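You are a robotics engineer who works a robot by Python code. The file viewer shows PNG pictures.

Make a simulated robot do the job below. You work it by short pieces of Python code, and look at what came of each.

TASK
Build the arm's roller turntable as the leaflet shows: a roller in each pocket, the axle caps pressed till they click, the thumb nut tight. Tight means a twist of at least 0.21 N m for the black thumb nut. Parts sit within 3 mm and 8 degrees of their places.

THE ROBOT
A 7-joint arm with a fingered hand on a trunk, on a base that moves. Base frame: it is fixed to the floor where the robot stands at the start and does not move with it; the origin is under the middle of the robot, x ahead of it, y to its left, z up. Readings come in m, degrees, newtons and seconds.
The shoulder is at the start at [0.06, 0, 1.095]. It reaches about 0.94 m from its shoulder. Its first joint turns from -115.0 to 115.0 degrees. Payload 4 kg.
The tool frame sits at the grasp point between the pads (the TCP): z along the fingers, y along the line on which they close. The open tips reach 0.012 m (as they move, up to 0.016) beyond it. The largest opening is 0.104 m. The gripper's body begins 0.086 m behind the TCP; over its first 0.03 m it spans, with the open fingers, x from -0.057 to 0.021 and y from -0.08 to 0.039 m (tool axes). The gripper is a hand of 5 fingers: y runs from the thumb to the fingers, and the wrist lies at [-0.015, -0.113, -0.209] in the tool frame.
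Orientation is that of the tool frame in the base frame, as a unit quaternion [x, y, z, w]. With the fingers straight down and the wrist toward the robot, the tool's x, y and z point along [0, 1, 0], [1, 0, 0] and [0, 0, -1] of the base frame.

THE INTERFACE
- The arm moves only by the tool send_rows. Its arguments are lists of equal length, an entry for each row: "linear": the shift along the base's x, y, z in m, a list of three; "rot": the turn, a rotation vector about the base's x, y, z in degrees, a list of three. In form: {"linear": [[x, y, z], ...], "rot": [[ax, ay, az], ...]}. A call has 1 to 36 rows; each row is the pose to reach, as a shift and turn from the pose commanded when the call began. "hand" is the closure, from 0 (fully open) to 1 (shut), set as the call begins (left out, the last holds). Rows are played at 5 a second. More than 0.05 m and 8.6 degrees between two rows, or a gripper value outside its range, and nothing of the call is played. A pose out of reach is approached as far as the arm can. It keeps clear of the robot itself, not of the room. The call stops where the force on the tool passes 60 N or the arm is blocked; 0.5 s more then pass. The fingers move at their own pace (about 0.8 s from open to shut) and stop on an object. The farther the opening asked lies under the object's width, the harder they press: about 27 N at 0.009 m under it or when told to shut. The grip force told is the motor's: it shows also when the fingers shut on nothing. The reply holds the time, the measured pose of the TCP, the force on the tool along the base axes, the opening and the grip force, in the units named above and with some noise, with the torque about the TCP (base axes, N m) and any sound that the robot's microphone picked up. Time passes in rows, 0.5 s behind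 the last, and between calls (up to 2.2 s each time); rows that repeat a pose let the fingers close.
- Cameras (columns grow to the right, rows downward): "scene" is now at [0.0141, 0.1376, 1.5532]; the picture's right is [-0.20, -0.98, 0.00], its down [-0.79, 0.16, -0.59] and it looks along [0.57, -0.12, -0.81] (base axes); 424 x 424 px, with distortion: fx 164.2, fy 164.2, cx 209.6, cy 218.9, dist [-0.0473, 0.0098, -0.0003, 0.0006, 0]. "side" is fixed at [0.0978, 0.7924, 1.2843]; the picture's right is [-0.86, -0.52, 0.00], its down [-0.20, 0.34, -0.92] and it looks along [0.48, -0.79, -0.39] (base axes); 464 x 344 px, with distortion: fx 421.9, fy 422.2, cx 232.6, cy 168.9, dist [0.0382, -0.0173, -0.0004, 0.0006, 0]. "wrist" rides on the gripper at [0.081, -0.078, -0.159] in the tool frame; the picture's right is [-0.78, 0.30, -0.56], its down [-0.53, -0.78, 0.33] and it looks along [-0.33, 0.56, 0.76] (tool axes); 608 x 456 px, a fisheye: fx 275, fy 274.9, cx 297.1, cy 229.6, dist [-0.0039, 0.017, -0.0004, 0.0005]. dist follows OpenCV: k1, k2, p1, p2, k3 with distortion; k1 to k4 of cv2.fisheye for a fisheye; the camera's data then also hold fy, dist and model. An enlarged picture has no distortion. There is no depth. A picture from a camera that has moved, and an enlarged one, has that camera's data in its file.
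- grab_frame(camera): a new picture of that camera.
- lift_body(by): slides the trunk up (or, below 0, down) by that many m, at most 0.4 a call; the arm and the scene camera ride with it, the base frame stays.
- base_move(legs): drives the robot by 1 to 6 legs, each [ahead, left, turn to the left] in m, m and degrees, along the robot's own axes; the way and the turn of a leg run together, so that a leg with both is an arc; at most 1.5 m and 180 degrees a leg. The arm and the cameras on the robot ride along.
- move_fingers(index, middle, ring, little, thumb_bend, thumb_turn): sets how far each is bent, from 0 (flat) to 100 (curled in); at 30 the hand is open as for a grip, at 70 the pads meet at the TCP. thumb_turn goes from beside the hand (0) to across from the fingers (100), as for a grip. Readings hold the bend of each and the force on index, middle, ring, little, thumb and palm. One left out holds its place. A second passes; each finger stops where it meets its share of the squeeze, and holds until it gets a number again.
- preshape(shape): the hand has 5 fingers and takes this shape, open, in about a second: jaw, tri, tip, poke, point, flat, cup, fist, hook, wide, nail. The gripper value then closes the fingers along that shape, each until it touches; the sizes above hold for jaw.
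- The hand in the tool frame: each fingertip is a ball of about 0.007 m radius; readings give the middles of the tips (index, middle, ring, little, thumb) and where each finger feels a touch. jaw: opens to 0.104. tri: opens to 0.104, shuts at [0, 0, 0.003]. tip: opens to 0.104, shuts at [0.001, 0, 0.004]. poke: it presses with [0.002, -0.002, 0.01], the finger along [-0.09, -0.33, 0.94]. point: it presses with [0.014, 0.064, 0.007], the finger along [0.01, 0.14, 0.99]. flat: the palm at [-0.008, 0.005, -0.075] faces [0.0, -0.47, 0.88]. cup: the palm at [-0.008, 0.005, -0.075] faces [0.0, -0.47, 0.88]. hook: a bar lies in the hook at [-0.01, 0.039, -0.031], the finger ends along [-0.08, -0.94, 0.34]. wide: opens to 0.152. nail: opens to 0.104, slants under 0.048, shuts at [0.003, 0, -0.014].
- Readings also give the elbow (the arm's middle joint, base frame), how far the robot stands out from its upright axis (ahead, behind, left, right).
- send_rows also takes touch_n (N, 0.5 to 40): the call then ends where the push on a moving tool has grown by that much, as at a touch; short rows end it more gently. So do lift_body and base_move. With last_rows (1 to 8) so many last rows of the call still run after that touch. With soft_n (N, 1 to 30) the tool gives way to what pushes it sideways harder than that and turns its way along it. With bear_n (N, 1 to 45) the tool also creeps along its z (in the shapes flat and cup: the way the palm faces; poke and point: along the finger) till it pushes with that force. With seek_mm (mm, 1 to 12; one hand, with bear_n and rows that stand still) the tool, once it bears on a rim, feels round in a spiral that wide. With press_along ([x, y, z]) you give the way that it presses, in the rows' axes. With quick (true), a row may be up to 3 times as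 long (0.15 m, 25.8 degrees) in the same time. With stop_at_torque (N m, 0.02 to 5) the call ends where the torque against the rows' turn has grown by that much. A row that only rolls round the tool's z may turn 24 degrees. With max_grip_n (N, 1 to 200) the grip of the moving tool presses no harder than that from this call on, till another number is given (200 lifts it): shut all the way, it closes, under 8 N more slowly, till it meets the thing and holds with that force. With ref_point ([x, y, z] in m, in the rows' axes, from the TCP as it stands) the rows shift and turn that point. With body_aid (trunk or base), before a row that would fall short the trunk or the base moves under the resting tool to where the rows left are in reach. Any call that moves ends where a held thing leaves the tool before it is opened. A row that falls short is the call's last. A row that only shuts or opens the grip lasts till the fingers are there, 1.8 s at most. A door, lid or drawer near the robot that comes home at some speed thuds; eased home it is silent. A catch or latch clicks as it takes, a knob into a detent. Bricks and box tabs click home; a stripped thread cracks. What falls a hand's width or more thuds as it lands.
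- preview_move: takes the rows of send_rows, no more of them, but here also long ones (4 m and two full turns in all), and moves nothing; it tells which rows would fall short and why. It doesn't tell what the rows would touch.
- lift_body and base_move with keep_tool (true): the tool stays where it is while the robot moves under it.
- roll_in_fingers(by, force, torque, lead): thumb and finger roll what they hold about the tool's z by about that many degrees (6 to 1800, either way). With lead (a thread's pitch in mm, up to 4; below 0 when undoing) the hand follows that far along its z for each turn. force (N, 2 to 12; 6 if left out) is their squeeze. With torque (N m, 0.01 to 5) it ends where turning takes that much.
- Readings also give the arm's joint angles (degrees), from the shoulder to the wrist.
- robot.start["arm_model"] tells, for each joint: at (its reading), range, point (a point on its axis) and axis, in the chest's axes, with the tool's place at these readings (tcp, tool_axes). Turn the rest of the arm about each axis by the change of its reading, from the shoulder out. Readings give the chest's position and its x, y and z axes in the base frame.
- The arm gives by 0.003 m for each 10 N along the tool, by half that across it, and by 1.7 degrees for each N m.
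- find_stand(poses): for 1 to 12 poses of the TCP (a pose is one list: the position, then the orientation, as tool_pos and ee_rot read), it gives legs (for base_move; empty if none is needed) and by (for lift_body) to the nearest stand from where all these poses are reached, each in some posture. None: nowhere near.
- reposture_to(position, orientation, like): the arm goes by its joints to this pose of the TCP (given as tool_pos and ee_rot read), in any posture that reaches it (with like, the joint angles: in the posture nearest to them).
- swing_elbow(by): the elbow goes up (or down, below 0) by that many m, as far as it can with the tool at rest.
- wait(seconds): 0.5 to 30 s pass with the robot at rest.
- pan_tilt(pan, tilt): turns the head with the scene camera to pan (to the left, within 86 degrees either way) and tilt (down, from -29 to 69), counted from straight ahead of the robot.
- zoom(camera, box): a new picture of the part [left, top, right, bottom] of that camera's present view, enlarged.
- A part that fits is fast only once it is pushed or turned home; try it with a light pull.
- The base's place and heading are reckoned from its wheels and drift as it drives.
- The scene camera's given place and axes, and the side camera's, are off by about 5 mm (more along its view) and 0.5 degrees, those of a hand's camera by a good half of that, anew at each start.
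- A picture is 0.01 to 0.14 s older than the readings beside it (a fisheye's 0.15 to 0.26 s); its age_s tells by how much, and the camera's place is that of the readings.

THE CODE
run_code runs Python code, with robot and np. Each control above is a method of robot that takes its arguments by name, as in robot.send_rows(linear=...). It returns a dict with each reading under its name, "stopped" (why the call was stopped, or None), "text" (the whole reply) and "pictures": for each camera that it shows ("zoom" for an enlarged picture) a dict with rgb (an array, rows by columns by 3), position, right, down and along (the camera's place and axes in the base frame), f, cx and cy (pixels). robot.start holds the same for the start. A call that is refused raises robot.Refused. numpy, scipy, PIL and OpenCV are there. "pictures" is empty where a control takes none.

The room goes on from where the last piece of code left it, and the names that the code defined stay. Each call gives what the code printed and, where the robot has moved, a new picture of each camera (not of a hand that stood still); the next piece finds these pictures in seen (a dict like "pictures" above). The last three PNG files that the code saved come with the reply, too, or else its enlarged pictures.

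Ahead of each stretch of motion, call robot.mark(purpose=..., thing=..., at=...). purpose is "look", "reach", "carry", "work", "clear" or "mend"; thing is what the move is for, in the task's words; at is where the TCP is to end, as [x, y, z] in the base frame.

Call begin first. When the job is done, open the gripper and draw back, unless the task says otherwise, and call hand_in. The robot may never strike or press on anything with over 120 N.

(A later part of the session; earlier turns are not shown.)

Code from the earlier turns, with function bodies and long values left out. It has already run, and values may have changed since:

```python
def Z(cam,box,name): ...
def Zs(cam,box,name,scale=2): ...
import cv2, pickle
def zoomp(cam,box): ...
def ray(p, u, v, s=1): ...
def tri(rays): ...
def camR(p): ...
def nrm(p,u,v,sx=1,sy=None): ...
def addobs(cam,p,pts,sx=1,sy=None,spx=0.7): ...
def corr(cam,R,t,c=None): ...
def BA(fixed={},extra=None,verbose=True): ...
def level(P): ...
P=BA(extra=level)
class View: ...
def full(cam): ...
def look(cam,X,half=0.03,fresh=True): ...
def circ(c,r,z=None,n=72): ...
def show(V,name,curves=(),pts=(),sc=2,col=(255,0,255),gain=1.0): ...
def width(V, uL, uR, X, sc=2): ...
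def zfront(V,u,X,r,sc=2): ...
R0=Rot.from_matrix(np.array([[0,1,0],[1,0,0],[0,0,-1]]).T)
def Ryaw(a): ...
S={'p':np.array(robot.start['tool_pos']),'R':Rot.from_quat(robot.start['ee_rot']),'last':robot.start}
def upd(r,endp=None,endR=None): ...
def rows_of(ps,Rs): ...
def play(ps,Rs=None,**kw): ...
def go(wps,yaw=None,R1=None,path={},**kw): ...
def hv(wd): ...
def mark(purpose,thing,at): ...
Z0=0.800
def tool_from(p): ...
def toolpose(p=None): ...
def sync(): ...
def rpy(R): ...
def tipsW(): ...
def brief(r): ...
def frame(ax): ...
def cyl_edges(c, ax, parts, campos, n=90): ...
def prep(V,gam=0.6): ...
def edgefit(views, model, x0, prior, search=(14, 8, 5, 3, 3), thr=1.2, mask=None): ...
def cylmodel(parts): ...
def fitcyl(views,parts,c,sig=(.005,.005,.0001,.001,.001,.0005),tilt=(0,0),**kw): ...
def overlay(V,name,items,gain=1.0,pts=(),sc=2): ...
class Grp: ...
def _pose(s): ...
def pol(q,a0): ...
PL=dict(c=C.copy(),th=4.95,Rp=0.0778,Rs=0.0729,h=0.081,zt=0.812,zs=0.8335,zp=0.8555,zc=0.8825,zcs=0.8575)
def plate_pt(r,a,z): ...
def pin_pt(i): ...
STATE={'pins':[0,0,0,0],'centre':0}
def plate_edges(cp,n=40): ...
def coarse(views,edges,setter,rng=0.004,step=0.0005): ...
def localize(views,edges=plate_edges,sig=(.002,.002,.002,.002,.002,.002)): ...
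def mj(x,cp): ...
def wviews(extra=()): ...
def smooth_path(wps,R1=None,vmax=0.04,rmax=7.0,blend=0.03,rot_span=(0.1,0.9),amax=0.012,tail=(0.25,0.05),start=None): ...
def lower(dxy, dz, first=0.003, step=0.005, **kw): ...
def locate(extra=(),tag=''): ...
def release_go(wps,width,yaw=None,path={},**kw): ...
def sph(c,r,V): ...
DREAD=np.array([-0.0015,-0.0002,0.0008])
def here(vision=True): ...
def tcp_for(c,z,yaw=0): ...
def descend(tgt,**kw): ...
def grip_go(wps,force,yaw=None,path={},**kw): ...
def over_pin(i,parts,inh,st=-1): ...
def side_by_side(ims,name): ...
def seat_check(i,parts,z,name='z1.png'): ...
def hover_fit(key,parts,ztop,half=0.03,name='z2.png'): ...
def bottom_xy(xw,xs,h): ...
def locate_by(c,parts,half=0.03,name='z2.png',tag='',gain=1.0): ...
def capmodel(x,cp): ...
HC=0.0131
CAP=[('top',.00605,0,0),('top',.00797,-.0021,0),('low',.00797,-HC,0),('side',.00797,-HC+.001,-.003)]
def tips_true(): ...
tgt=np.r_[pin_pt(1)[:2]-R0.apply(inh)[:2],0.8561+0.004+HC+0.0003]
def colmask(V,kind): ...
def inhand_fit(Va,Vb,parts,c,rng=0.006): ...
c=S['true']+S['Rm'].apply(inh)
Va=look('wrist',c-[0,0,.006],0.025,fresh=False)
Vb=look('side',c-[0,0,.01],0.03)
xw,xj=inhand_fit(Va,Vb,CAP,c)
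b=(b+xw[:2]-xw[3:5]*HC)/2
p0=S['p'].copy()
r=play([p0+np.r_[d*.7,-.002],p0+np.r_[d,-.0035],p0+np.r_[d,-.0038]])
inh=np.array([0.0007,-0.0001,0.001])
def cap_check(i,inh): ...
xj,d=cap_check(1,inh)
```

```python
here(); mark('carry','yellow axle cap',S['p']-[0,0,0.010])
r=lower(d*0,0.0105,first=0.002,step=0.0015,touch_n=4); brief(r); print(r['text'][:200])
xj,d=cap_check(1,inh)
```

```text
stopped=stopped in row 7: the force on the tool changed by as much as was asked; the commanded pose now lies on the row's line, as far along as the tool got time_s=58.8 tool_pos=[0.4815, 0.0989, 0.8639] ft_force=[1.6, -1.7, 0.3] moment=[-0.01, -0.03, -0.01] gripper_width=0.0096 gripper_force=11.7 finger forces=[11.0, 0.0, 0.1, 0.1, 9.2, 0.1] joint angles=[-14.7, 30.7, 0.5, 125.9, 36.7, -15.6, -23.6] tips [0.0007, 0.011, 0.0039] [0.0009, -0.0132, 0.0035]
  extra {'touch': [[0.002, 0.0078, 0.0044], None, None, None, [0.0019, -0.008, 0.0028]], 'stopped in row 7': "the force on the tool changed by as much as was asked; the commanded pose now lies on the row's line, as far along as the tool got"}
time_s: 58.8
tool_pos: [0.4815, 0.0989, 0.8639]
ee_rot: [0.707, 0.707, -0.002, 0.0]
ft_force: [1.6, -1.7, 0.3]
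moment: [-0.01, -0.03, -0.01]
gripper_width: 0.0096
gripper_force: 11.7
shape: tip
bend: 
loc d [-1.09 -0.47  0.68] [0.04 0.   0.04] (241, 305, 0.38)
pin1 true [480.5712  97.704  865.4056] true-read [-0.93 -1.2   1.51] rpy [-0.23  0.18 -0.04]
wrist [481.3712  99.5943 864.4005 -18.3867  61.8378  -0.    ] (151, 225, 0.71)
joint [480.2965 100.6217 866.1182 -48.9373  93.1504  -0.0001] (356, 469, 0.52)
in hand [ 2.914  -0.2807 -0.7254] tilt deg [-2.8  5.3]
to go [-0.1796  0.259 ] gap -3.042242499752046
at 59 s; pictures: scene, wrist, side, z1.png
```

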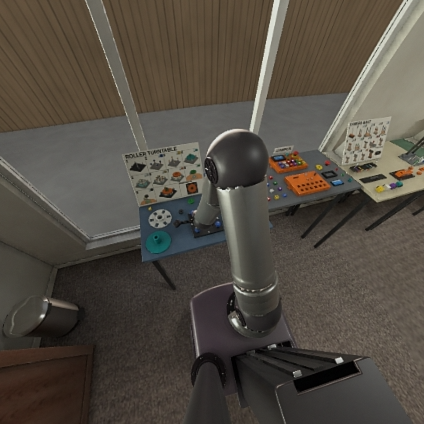

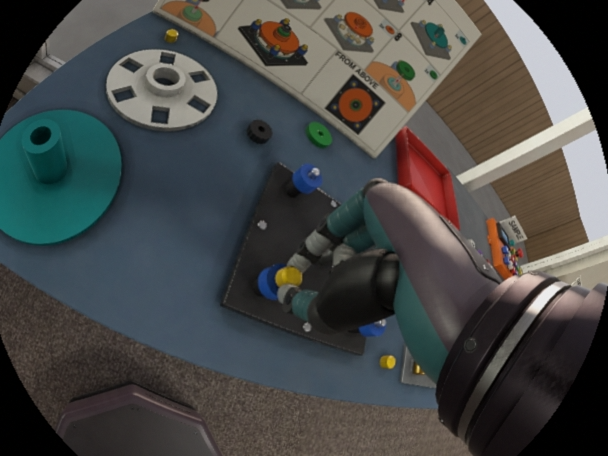

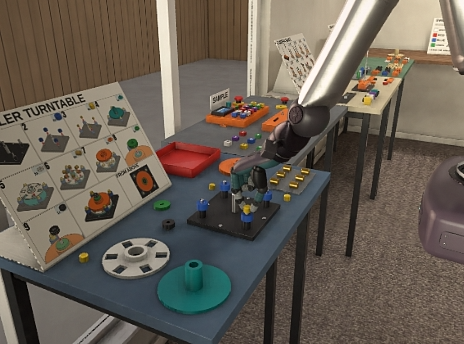

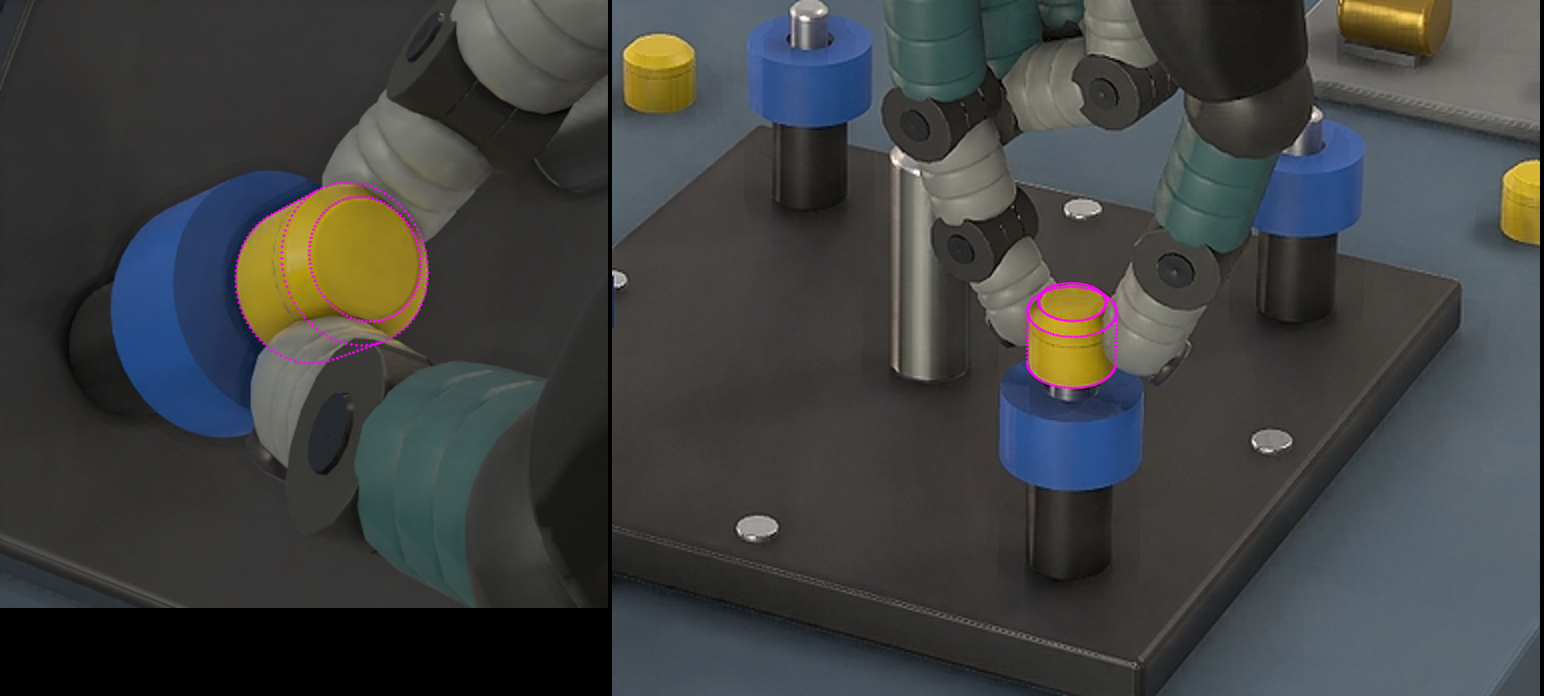

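```python
here(); tgt=tcp_for(pin_pt(1),0.8815); mark('work','yellow axle cap',tgt)
p0=S['p'].copy()
r=play([p0,p0+[0,0,.004],np.r_[(p0[:2]+tgt[:2])/2,0.877],tgt-[0,0,.001],tgt],hand=hv(0.028)); brief(r)
def cap_on(i,z=0.866,name='z1.png'):
    c=np.r_[pin_pt(i)[:2],z]; sync(); Va=look('wrist',c-[0,0,.008],0.03,fresh=False); g=locate([Va],tag='pin%d'%i)
    Vb=look('side',c-[0,0,.005],0.03)
    best=None
    for z in (0.861,0.863,0.865,0.867):
        x,q=fitcyl([Vb],CAP,np.r_[c[:2],z],sig=(.0002,.0002,.003,.02,.02,.000001),search=(8,5,3))
        if best is None or q[0]>best[1][0]: best=(x,q)
    xj,q=fitcyl([Va,Vb],CAP,best[0][:3],sig=(.0005,.0005,.001,.1,.1,.000001),search=(8,5,3,3))
    print('cap top',xj[:3]*1000,'tilt',np.degrees(xj[3:5]).round(1),q,'side only',best[0][2]*1000,best[1])
    side_by_side([show(Va,None,curves=[cylmodel(CAP)(xj,Va.pose()[1])[0]],gain=1.2,sc=1),show(Vb,None,gain=1.2,sc=2)],name); return xj
xj=cap_on(1)
```

```text
stopped=None time_s=61.0 tool_pos=[0.4832, 0.1016, 0.8812] ft_force=[-0.1, -0.4, -1.5] moment=[-0.01, -0.01, -0.02] gripper_width=0.0303 gripper_force=0.0 finger forces=[0.0, 0.0, 0.1, 0.0, 0.1, 0.0] joint angles=[-18.8, 28.1, -3.7, 125.4, 40.6, -12.1, -26.4] tips [0.001, 0.0207, 0.004] [-0.001, -0.0229, 0.0021]
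loc d [-0.96 -1.47 -1.41] [-0.08  0.03  0.04] (204, 277, 0.38)
pin1 true [482.6332 100.7456 880.909 ] true-read [-0.57 -0.85 -0.29] rpy [-0.24  0.18 -0.01]
cap top [480.8558  99.3132 862.7884] tilt [-0.1  0.7] (396, 490, 0.5) side only 862.8564600067139 (212, 246, 0.3)
at 61 s; pictures: scene, wrist, side, z1.png
```

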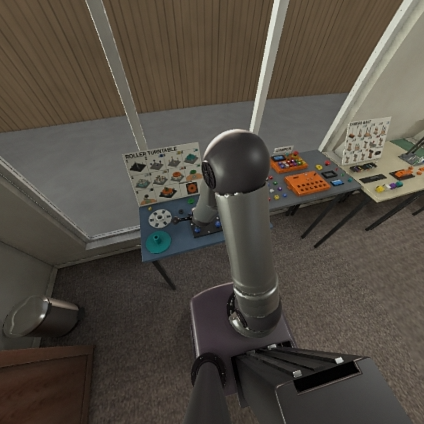

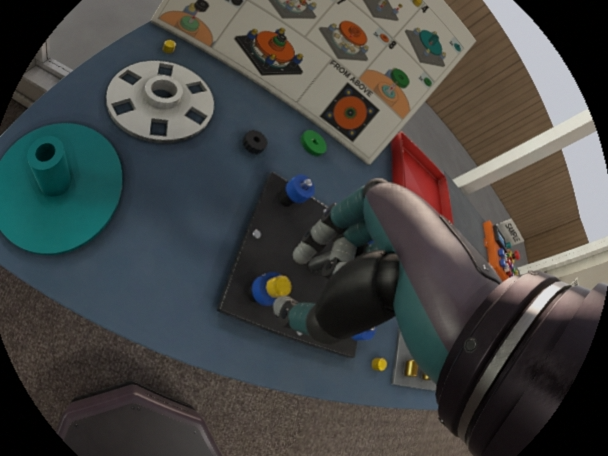

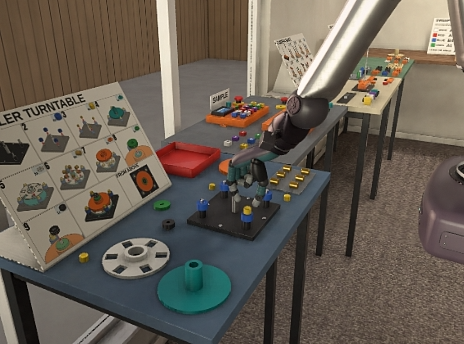

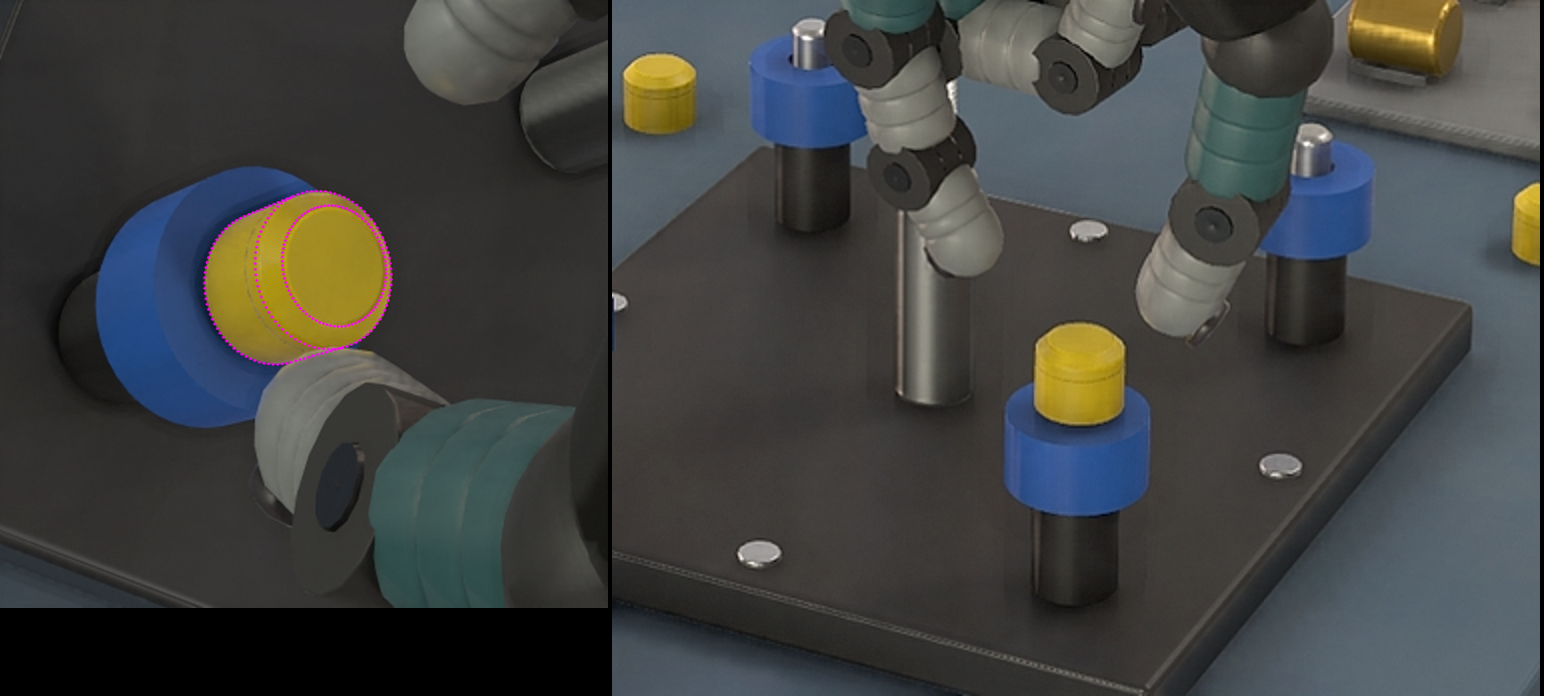

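```python
here(); p0=S['p'].copy(); xy=tcp_for(pin_pt(1),0)[:2]
mark('work','yellow axle cap',np.r_[xy,0.872])
ps=[p0]+[np.r_[xy,z] for z in np.arange(0.878,0.8615,-0.002)]
r=play(ps,hand=1.0,max_grip_n=14,touch_n=18); brief(r); print(r['text'][-400:])
xj=cap_on(1)
```

```text
stopped=stopped in row 10: the force on the tool changed by as much as was asked; the commanded pose now lies on the row's line, as far along as the tool got time_s=64.8 tool_pos=[0.4842, 0.1002, 0.8715] ft_force=[-0.2, 0.2, 3.2] moment=[0.01, 0.02, 0.0] gripper_width=0.0 gripper_force=5.3 finger forces=[0.0, 0.1, 0.0, 0.1, 0.0, 0.0] joint angles=[-16.4, 29.8, -1.1, 125.5, 38.1, -14.6, -24.4] tips [0.0017, 0.0029, 0.0045] [-0.0013, -0.0066, 0.0022]
  extra {'heard': 'snap', 'stopped in row 10': "the force on the tool changed by as much as was asked; the commanded pose now lies on the row's line, as far along as the tool got"}
0.315]
robot x, y, heading: [-0.0023, -0.0024, -0.2]
stands out: [0.526, 0.276, 0.276, 0.276]
chest position: [0.0018, 0.0012, 1.0945]
chest axes: [[1.0, 0.0, -0.001], [0.0, 1.0, -0.001], [0.001, 0.001, 1.0]]
head pan, tilt: [-11.7, 54.1]
heard: snap
stopped in row 10: the force on the tool changed by as much as was asked; the commanded pose now lies on the row's line, as far along as the tool got
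loc d [ 0.52 -2.1   1.03] [ 0.04  0.08 -0.01] (250, 311, 0.43)
pin1 true [483.4249 100.612  872.3589] true-read [-0.78  0.41  0.86] rpy [-0.22 -0.12 -0.01]
cap top [481.3055  99.0908 861.5453] tilt [ 0.3 -0.4] (278, 380, 0.53) side only 861.6631350821604 (158, 214, 0.32)
at 65 s; pictures: scene, wrist, side, z1.png
```

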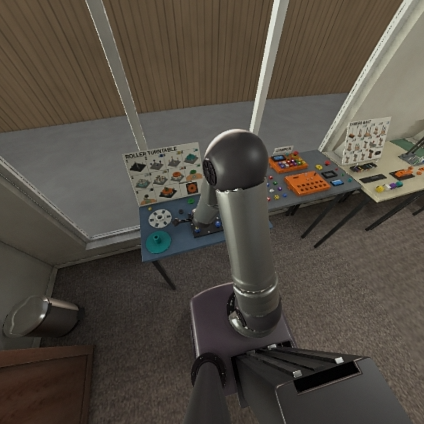

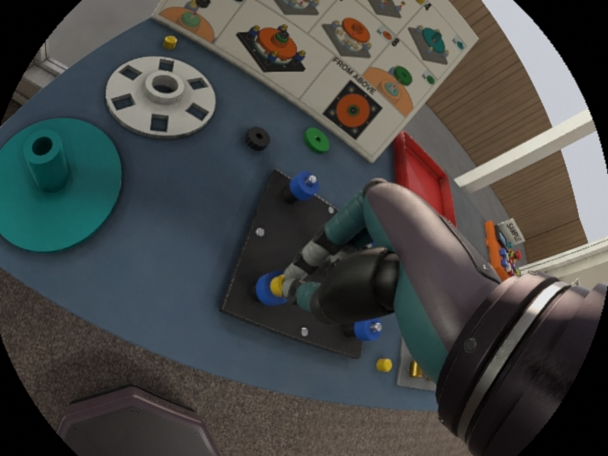

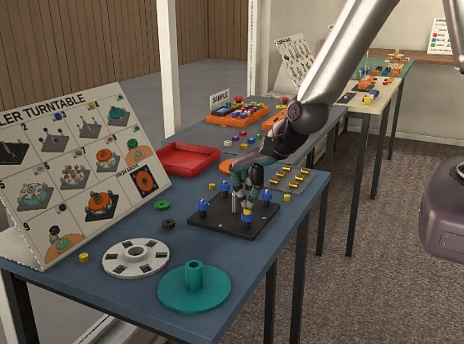

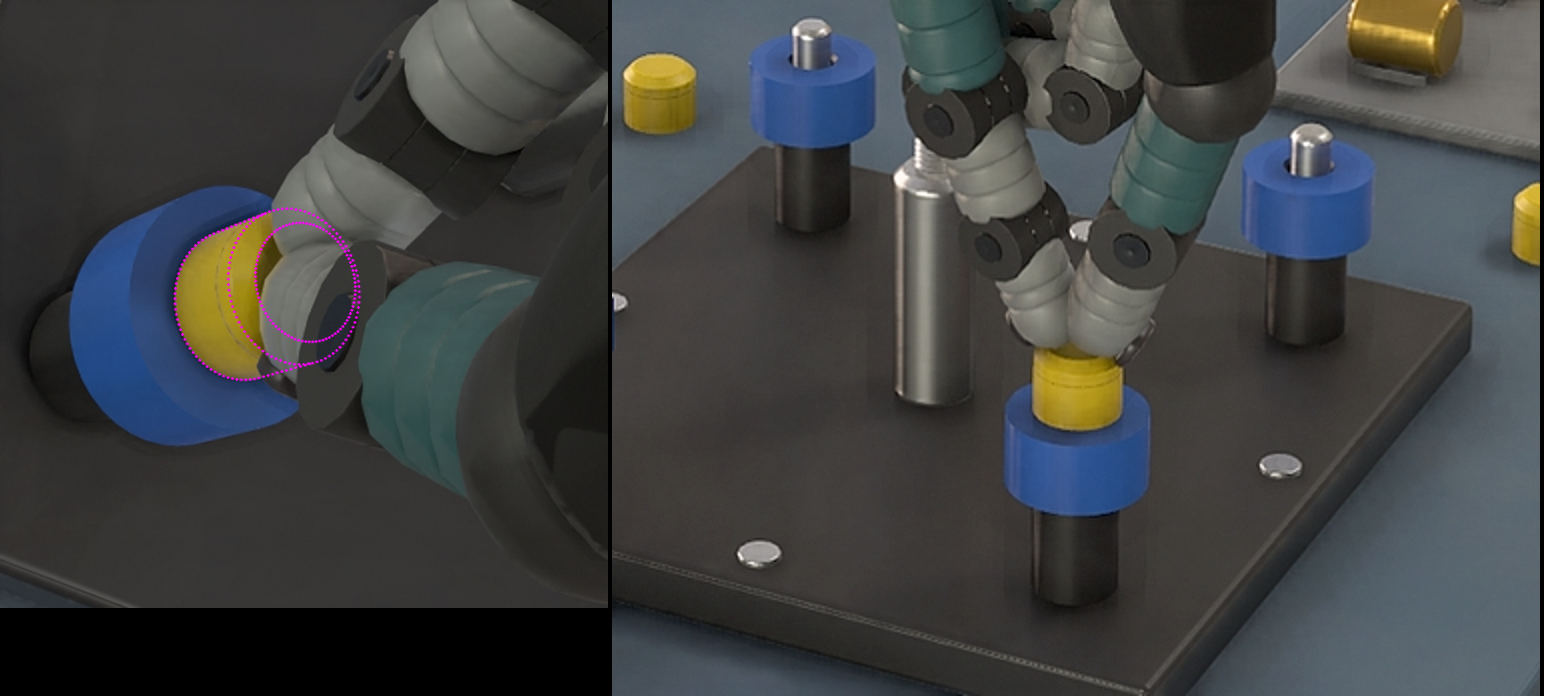

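```python
PIN_C=np.array([-0.0013,-0.0005,0])
def tcp_c(c,z,yaw=0): return np.r_[(np.r_[c[:2],0]-Ryaw(yaw).apply(PIN_C))[:2],z]
here(); p0=S['p'].copy(); tgt=tcp_c(pin_pt(1),0.8612); mark('work','yellow axle cap',tgt)
r=play([p0+[0,0,.0005],np.r_[tgt[:2],p0[2]+.0005],np.r_[tgt[:2],0.868],np.r_[tgt[:2],0.863],tgt],hand=hv(0.028)); brief(r)
p0=S['p'].copy()
r=play([p0,p0+[0,0,.001],p0+[0,0,.0018],p0+[0,0,.0018],p0+[0,0,.0018]],hand=1.0,max_grip_n=9); brief(r)
xj=cap_on(1); print('in hand',S['Rm'].inv().apply(xj[:3]-S['true'])*1000)
```

```text
stopped=None time_s=66.8 tool_pos=[0.4814, 0.1011, 0.8606] ft_force=[0.0, -0.2, -0.3] moment=[0.03, -0.02, 0.0] gripper_width=0.029 gripper_force=0.0 finger forces=[0.1, 0.0, 0.1, 0.1, 0.0, 0.0] joint angles=[-14.6, 31.7, 1.2, 125.9, 36.0, -17.0, -22.6] tips [-0.0003, 0.0216, 0.0041] [0.0004, -0.022, 0.0038]
stopped=None time_s=68.8 tool_pos=[0.4826, 0.1022, 0.861] ft_force=[2.7, 0.8, -1.9] moment=[-0.03, -0.03, 0.02] gripper_width=0.0071 gripper_force=8.6 finger forces=[9.3, 0.0, 0.1, 0.0, 7.2, 0.0] joint angles=[-14.8, 31.5, 1.0, 125.9, 36.1, -16.9, -22.7] tips [0.0022, 0.0114, 0.0042] [0.0, -0.0128, 0.0032]
  extra {'mean force': [2.4, 0.03, -2.14], 'touch': [[0.0006, 0.0072, 0.0051], None, None, None, [-0.0008, -0.0075, 0.0034]]}
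loc d [-0.42 -1.6   0.46] [-0.09  0.06  0.03] (217, 291, 0.44)
pin1 true [481.2591 100.8423 861.8574] true-read [-1.34 -1.36  0.86] rpy [-0.26 -0.19 -0.04]
cap top [480.9683  99.3546 861.7206] tilt [-1.3  0.7] (313, 458, 0.61) side only 861.6622152019181 (201, 245, 0.38)
in hand [-1.4876 -0.2898  0.1401]
at 69 s; pictures: scene, wrist, side, z1.png
```

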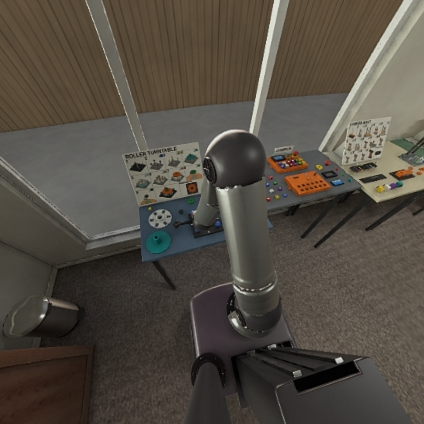

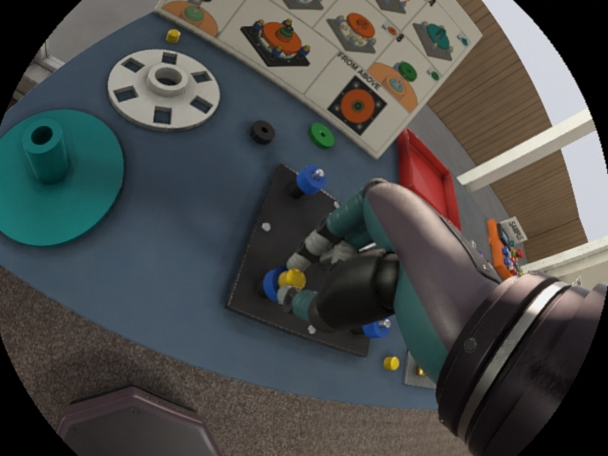

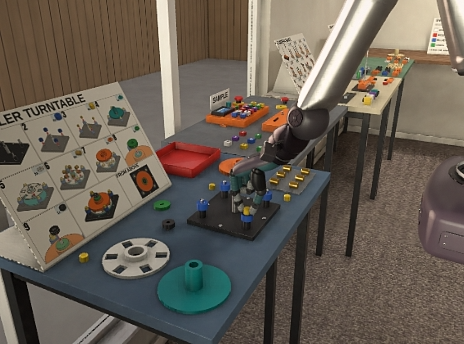

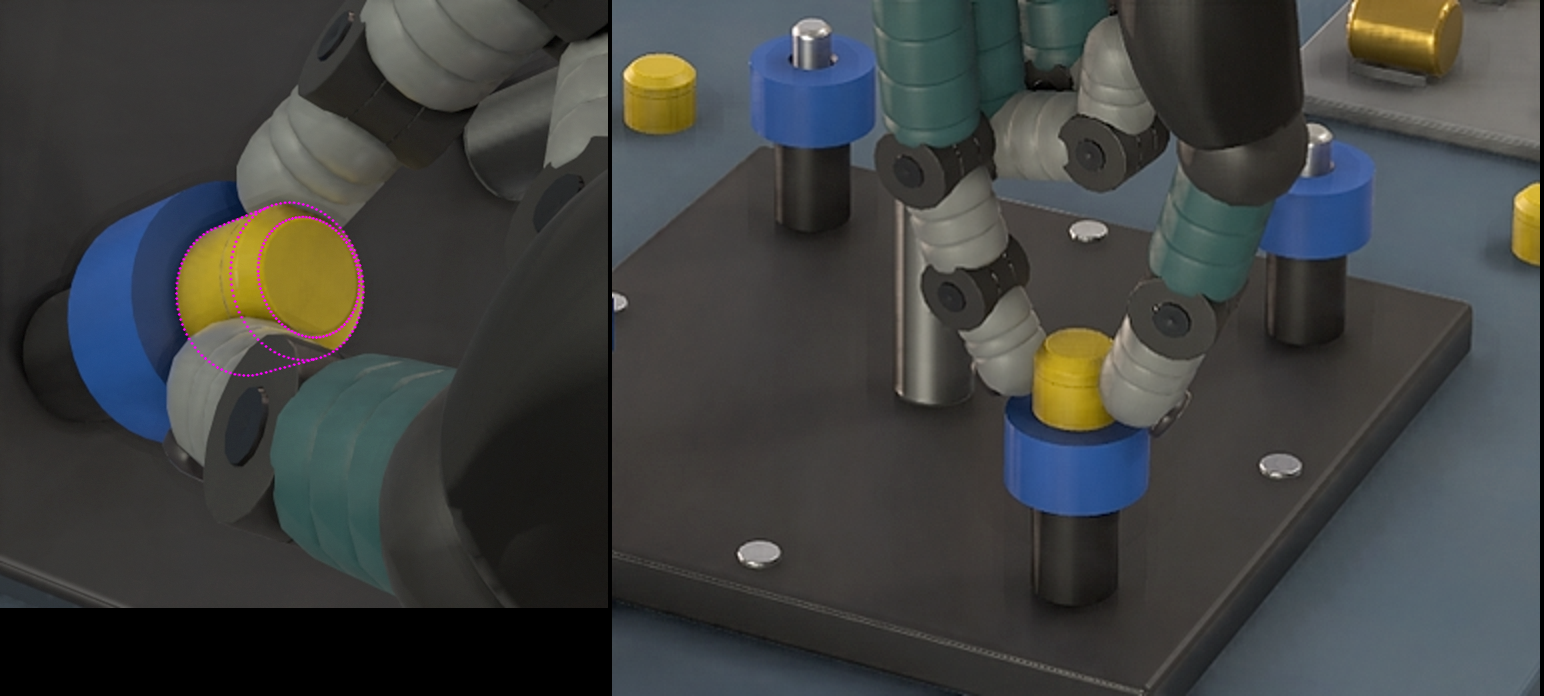

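```python
PIN_C=np.array([-0.0006,-0.0008,0])
STATE['pins'][1]=2
here(); g2=tcp_c(P['y3'],0.832); mark('reach','yellow axle cap',g2-[0,0,.02])
wps=[np.r_[S['p'][:2],0.90],np.r_[g2[:2],0.885],g2]; pth=dict(vmax=0.045,amax=0.012,blend=0.035,tail=(.3,.1,.02))
pv=robot.preview_move(**rows_of(*smooth_path(wps,**pth)))['text']; print(pv); assert pv.startswith('every')
r=release_go(wps,0.032,path=pth); brief(r)
c3=np.r_[P['y3'][:2],Z0+HC]
q=locate_by(c3,CAP,half=0.025,tag='y3')
def side_check(c,parts,name='z1.png',half=0.04):
    tt=tips_true(); Vb=look('side',S['true']-[0,0,.01],half); xm=np.r_[c,0,0,0]
    show(Vb,name,curves=[sph(tt[0],.007,Vb),sph(tt[4],.0075,Vb),cylmodel(parts)(xm,Vb.pose()[1])[0]],sc=2)
side_check(c3,CAP)
```

```text
every row is in reach
fingertips at the last pose, as now bent (base frame): [[0.712, 0.354, 0.826], [0.697, 0.343, 0.887], [0.693, 0.327, 0.894], [0.693, 0.316, 0.9], [0.687, 0.352, 0.828]]
stopped=None time_s=73.0 tool_pos=[0.6995, 0.351, 0.8311] ft_force=[-0.3, -1.1, -0.2] moment=[-0.01, -0.02, -0.01] gripper_width=0.0325 gripper_force=0.0 finger forces=[0.0, 0.0, 0.0, 0.0, 0.0, 0.1] joint angles=[-55.0, 80.2, -57.7, 53.6, 52.5, 34.7, 15.0] tips [0.0011, 0.0239, 0.004] [0.0006, -0.0238, 0.0026]
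y3 true [697.523  350.237  832.6603] true-read [-1.98 -0.76  1.56] (206, 247, 0.39)
at 73 s; pictures: scene, wrist, side, z2.png, z1.png
```

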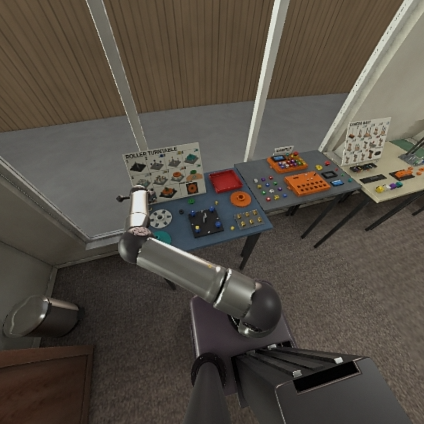

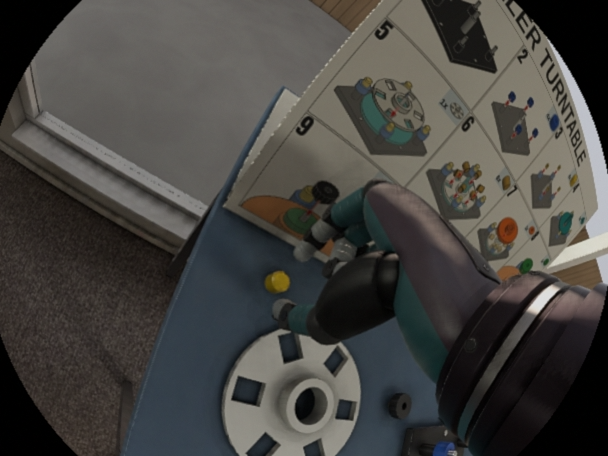

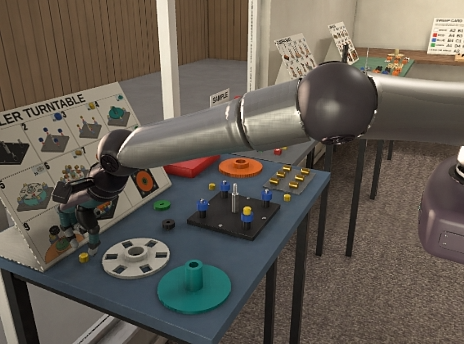

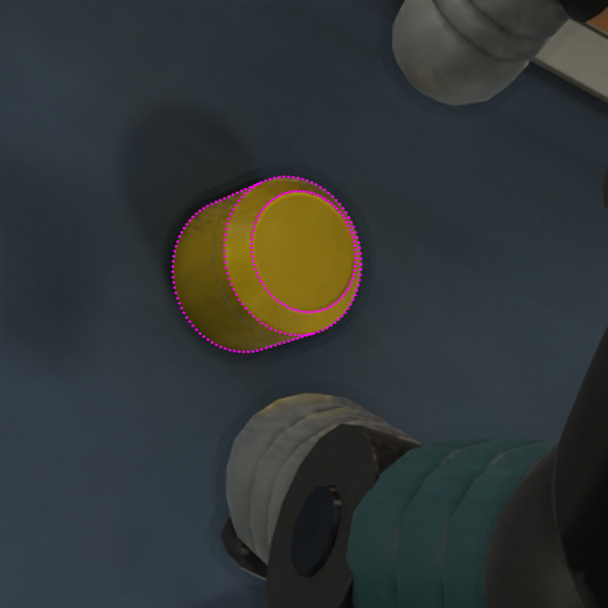

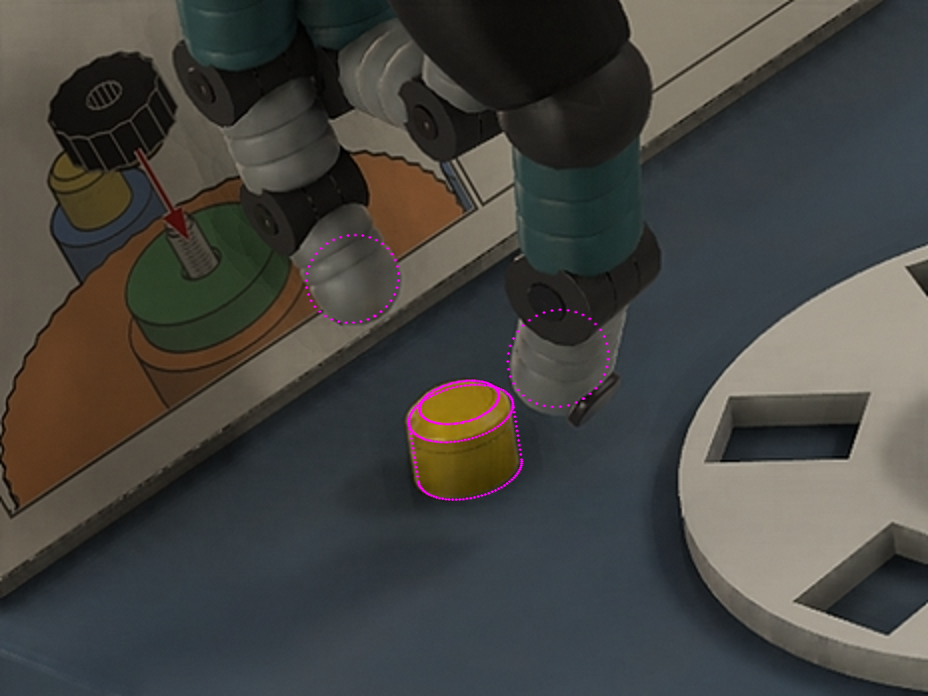

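```python
here(); tgt=tcp_c(c3,0.8127); mark('reach','yellow axle cap',tgt)
r=descend(tgt,touch_n=5); brief(r); assert not r['stopped']
q=locate_by(c3,CAP,half=0.03,tag='y3'); ih=S['Rm'].inv().apply(c3-S['true']); print('in hand',ih*1000)
assert abs(ih[0]-PIN_C[0])<0.001 and abs(ih[1]-PIN_C[1])<0.002
here(); inh=np.r_[PIN_C[:2],0.0003]
tgt=tcp_c(pin_pt(0),0.8561+0.0035+HC+0.0003); mark('carry','yellow axle cap',tgt-[0,0,.012])
r=grip_go([np.r_[S['p'][:2]-[0.004,0],0.89],np.r_[tgt[:2],0.895],tgt],5,path=dict(vmax=0.04,amax=0.01,blend=0.035,tail=(.4,.15,.03))); brief(r)
xj,d=cap_check(0,inh)
```

```text
stopped=None time_s=74.3 tool_pos=[0.7013, 0.3514, 0.8119] ft_force=[-0.2, -0.8, 0.8] moment=[0.0, 0.02, -0.02] gripper_width=0.0325 gripper_force=0.0 finger forces=[0.3, 0.1, 0.1, 0.0, 0.5, 0.0] joint angles=[-54.3, 82.3, -57.1, 52.1, 52.5, 33.6, 16.1] tips [0.0011, 0.0239, 0.004] [0.0006, -0.0238, 0.0026]
  extra {'touch': [None, None, None, None, [0.0043, -0.0283, 0.0122]]}
y3 true [699.7075 351.3054 814.9626] true-read [-1.59 -0.09  3.06] (196, 247, 0.38)
in hand [-0.7086 -0.6624  1.8638]
stopped=None time_s=77.8 tool_pos=[0.5932, 0.1107, 0.8734] ft_force=[0.5, -0.2, -1.1] moment=[0.03, 0.01, 0.0] gripper_width=0.0004 gripper_force=4.9 finger forces=[0.0, 0.0, 0.0, 0.0, 0.0, 0.0] joint angles=[-24.8, 40.5, -15.4, 104.4, 66.3, 0.4, -49.8] tips [0.0009, 0.0053, 0.0041] [-0.0011, -0.0049, 0.0034]
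loc d [-1.49 -0.54  1.34] [-0.04 -0.08 -0.15] (301, 418, 0.45)
pin0 true [592.2438 110.7219 873.4413] true-read [-0.96  0.02  0.04] rpy [ 0.04  0.05 -0.19]
wrist [594.881  111.6463 873.1411  -8.1539  44.6193  -0.    ] (55, 138, 1.58)
joint [595.0469 111.422  872.6932  28.4214  56.4327  -0.    ] (151, 353, 1.18)
in hand [0.701  2.8043 0.7423] tilt deg [1.6 3.2]
to go [-4.1503 -1.8173] gap 3.5327844446704226
at 82 s; pictures: scene, wrist, side, z2.png, z1.png
```

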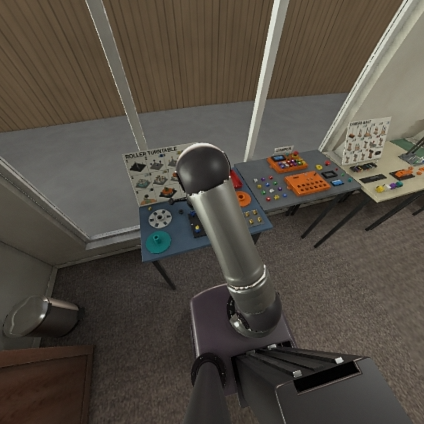

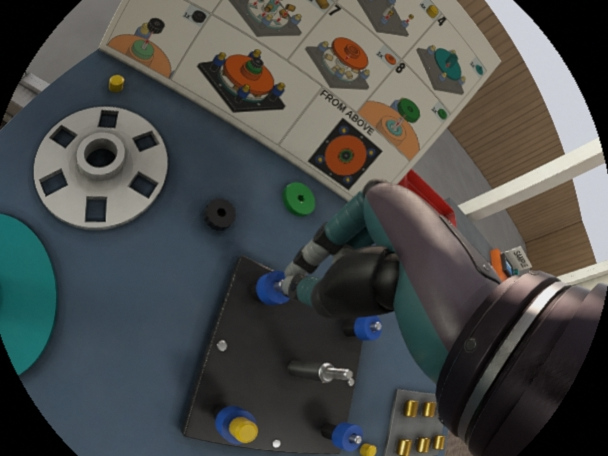

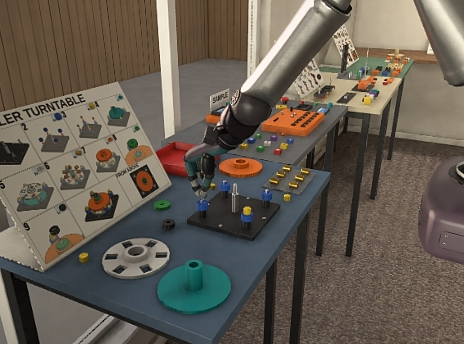

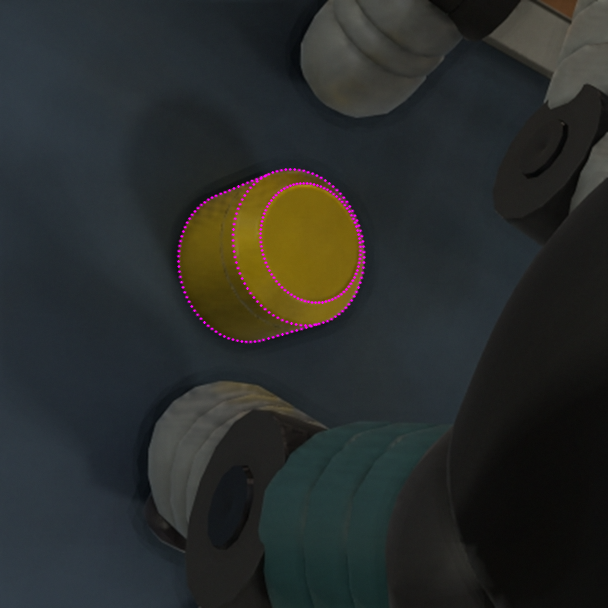

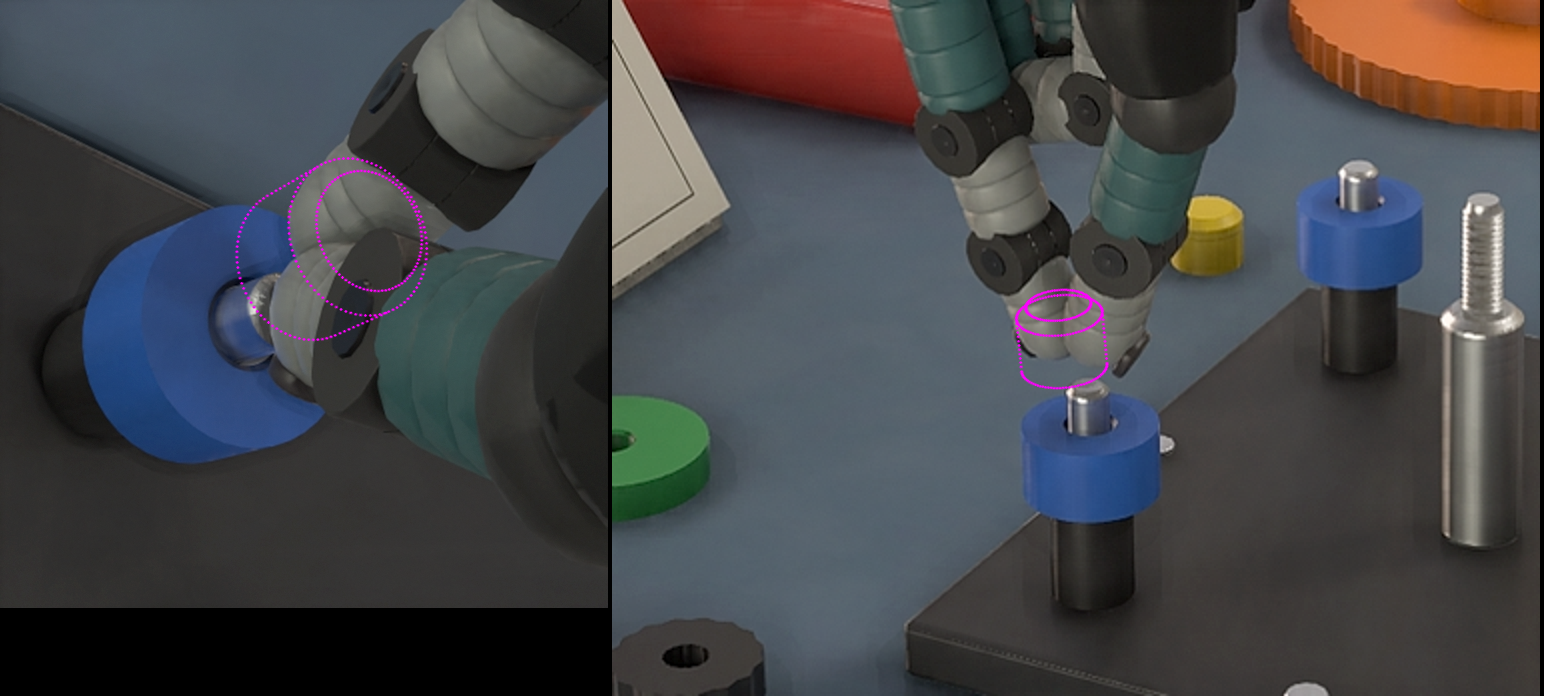

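```python
Va=look('wrist',c3,0.03,fresh=False); Va.grp=S['g']; Vb=look('side',c3,0.02)
x,q=fitcyl([Vb],CAP,c3,sig=(.003,.003,.00005,.001,.001,.00001)); print(x*1000,q,c3)
side_by_side([show(Va,None,sc=1),show(Vb,None,curves=[cylmodel(CAP)(x,Vb.pose()[1])[0]],sc=2)],'z1.png')
```

```text
[699.9477 350.5928 813.0988   0.0091  -0.0012  -0.0021] (209, 247, 0.25) [0.699  0.3506 0.8131]
at 85 s; pictures: z1.png
```

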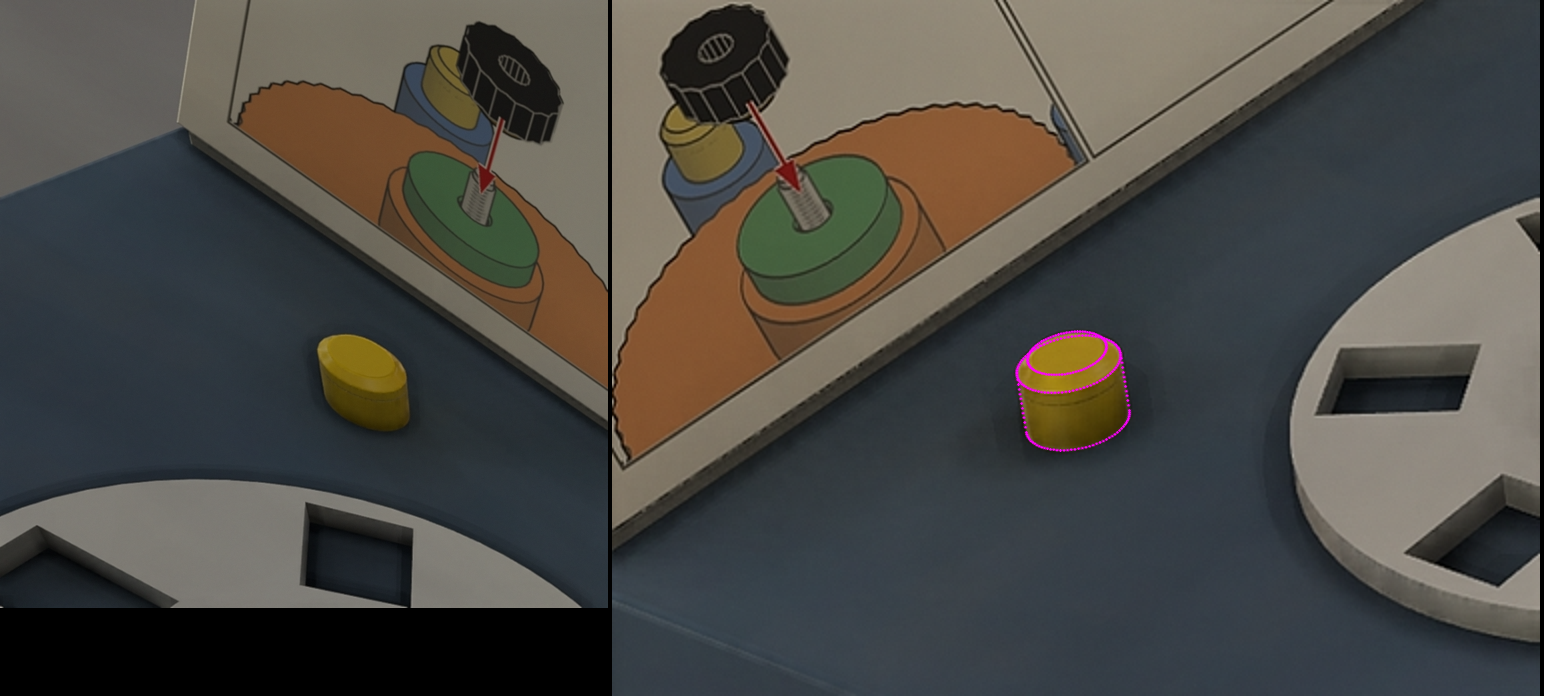

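```python
c3=np.r_[x[:2]-[0.0003,0],Z0+HC]
locate(tag='re'); here(); g2=tcp_c(c3,0.830); mark('mend','yellow axle cap',g2-[0,0,.017])
r=go([np.r_[S['p'][:2],0.888],np.r_[g2[:2],0.88],g2],path=dict(vmax=0.045,amax=0.012,blend=0.035,tail=(.3,.1,.02)),hand=hv(0.030),max_grip_n=8); brief(r)
q=locate_by(c3,CAP,half=0.025,tag='y3'); assert q[0]>0.7*q[1]
here(); tgt=tcp_c(c3,0.8135); mark('mend','yellow axle cap',tgt)
r=descend(tgt); brief(r)
q=locate_by(c3,CAP,half=0.03,tag='y3'); ih=S['Rm'].inv().apply(c3-S['true']); print('in hand',ih*1000)
assert abs(ih[0]-PIN_C[0])<0.001 and abs(ih[1]-PIN_C[1])<0.002
def close(force):
    r=play([S['p']],hand=1.0,max_grip_n=force); brief(r); return r
r=close(8)
q=locate_by(c3,CAP,half=0.03,tag='y3'); ih=S['Rm'].inv().apply(c3-S['true']); print('in hand',ih*1000)
```

```text
loc d [-1.47 -0.62  1.3 ] [-0.07 -0.08 -0.17] (232, 316, 0.43)
re true [592.2598 110.7444 873.4022] true-read [-0.94  0.04  0.  ] rpy [ 0.    0.05 -0.21]
stopped=None time_s=91.5 tool_pos=[0.7025, 0.3512, 0.8289] ft_force=[-0.1, 0.0, -0.1] moment=[0.02, -0.04, -0.01] gripper_width=0.0275 gripper_force=0.0 finger forces=[0.1, 0.0, 0.0, 0.0, 0.1, 0.1] joint angles=[-54.7, 80.9, -58.2, 53.1, 53.4, 34.8, 14.8] tips [-0.0003, 0.0222, 0.0039] [0.0002, -0.0225, 0.0021]
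y3 true [700.9537 348.8322 828.8043] true-read [-1.55 -2.37 -0.1 ] (207, 247, 0.4)
stopped=None time_s=92.6 tool_pos=[0.7027, 0.3536, 0.8112] ft_force=[0.2, 0.2, 1.4] moment=[0.03, -0.06, -0.01] gripper_width=0.0276 gripper_force=0.1 finger forces=[1.7, 0.0, 0.1, 0.0, 0.1, 0.1] joint angles=[-54.8, 83.4, -59.6, 51.8, 55.7, 34.6, 15.1] tips [-0.0003, 0.0222, 0.0039] [0.0002, -0.0225, 0.0021]
  extra {'touch': [[0.0033, 0.0239, 0.0129], None, None, None, None]}
y3 true [700.7633 352.1143 814.8817] true-read [-1.94 -1.49  3.68] (191, 246, 0.36)
in hand [-1.5231 -1.1116  1.7828]
stopped=None time_s=93.5 tool_pos=[0.7029, 0.3538, 0.8141] ft_force=[1.1, -0.3, 4.4] moment=[0.04, -0.06, 0.03] gripper_width=0.0019 gripper_force=6.5 finger forces=[6.3, 0.0, 0.0, 0.1, 2.7, 0.1] joint angles=[-54.8, 83.4, -59.7, 51.9, 55.7, 34.4, 15.1] tips [0.0007, 0.0131, 0.0059] [-0.0001, -0.0138, 0.0039]
  extra {'mean force': [1.08, 0.2, 3.45], 'touch': [[0.0006, 0.012, 0.0087], None, None, None, [0.0001, -0.0078, 0.0042]]}
y3 true [698.6358 352.1355 815.1211] true-read [-4.26 -1.66  1.02] (172, 235, 0.6)
in hand [-1.5436  1.0067  2.0229]
at 93 s; pictures: scene, wrist, side, z2.png
```

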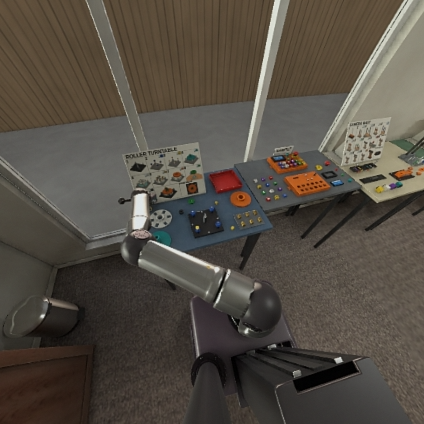

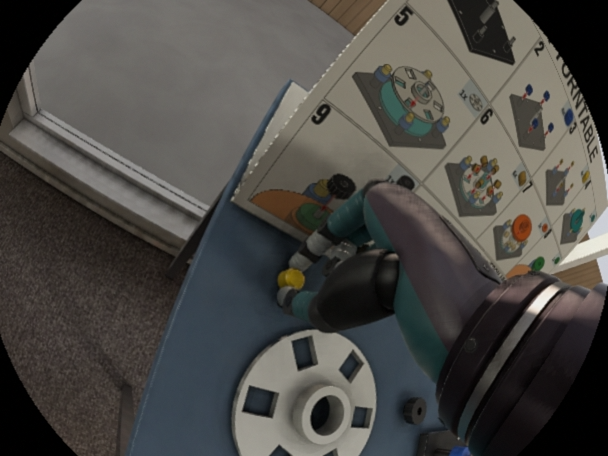

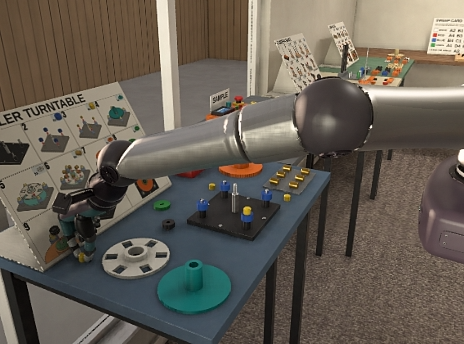

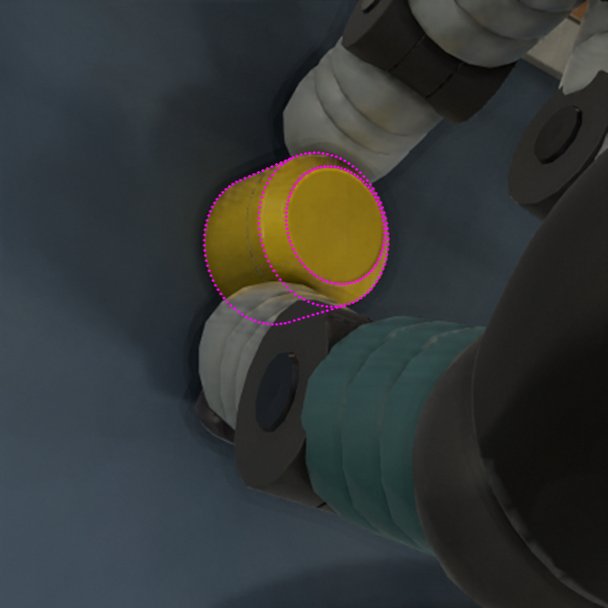

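```python
p0=S['p'].copy(); mark('mend','yellow axle cap',p0+[0,0,.008])
r=play([p0+[0,0,z] for z in (.001,.002,.003,.005,.008,.008)]); brief(r)
sync(); g=Grp(S['p']); g.d[:3]=np.array(r['tool_pos'])+DREAD-S['p']; S['g']=g; S['true']=S['p']+g.d[:3]
c=S['true']+S['Rm'].apply([-.001,0,.001]); Va=look('wrist',c-[0,0,.006],0.025,fresh=False); Va.grp=g; Vb=look('side',c-[0,0,.006],0.03)
xw,xj=inhand_fit(Va,Vb,CAP,c)
```

```text
stopped=None time_s=95.1 tool_pos=[0.7009, 0.354, 0.8205] ft_force=[-0.4, 0.7, -0.6] moment=[0.01, 0.01, 0.02] gripper_width=0.0074 gripper_force=7.7 finger forces=[8.2, 0.0, 0.0, 0.0, 8.2, 0.1] joint angles=[-55.0, 82.7, -59.7, 52.1, 55.4, 35.1, 15.0] tips [0.0014, 0.0105, 0.0046] [0.0002, -0.0136, 0.0035]
  extra {'touch': [[-0.0002, 0.0064, 0.0043], None, None, None, [-0.0003, -0.0084, 0.0022]]}
wrist [699.323  352.3704 820.2947  25.8062 -23.8046  -0.0001] (147, 222, 0.78)
joint [699.0842 352.5736 820.8176  27.9932 -26.7066  -0.0002] (247, 431, 0.88)
in hand [-1.2272 -0.3141  0.4816] tilt deg [ 1.6 -1.5]
at 95 s; pictures: scene, wrist, side, z1.png
```

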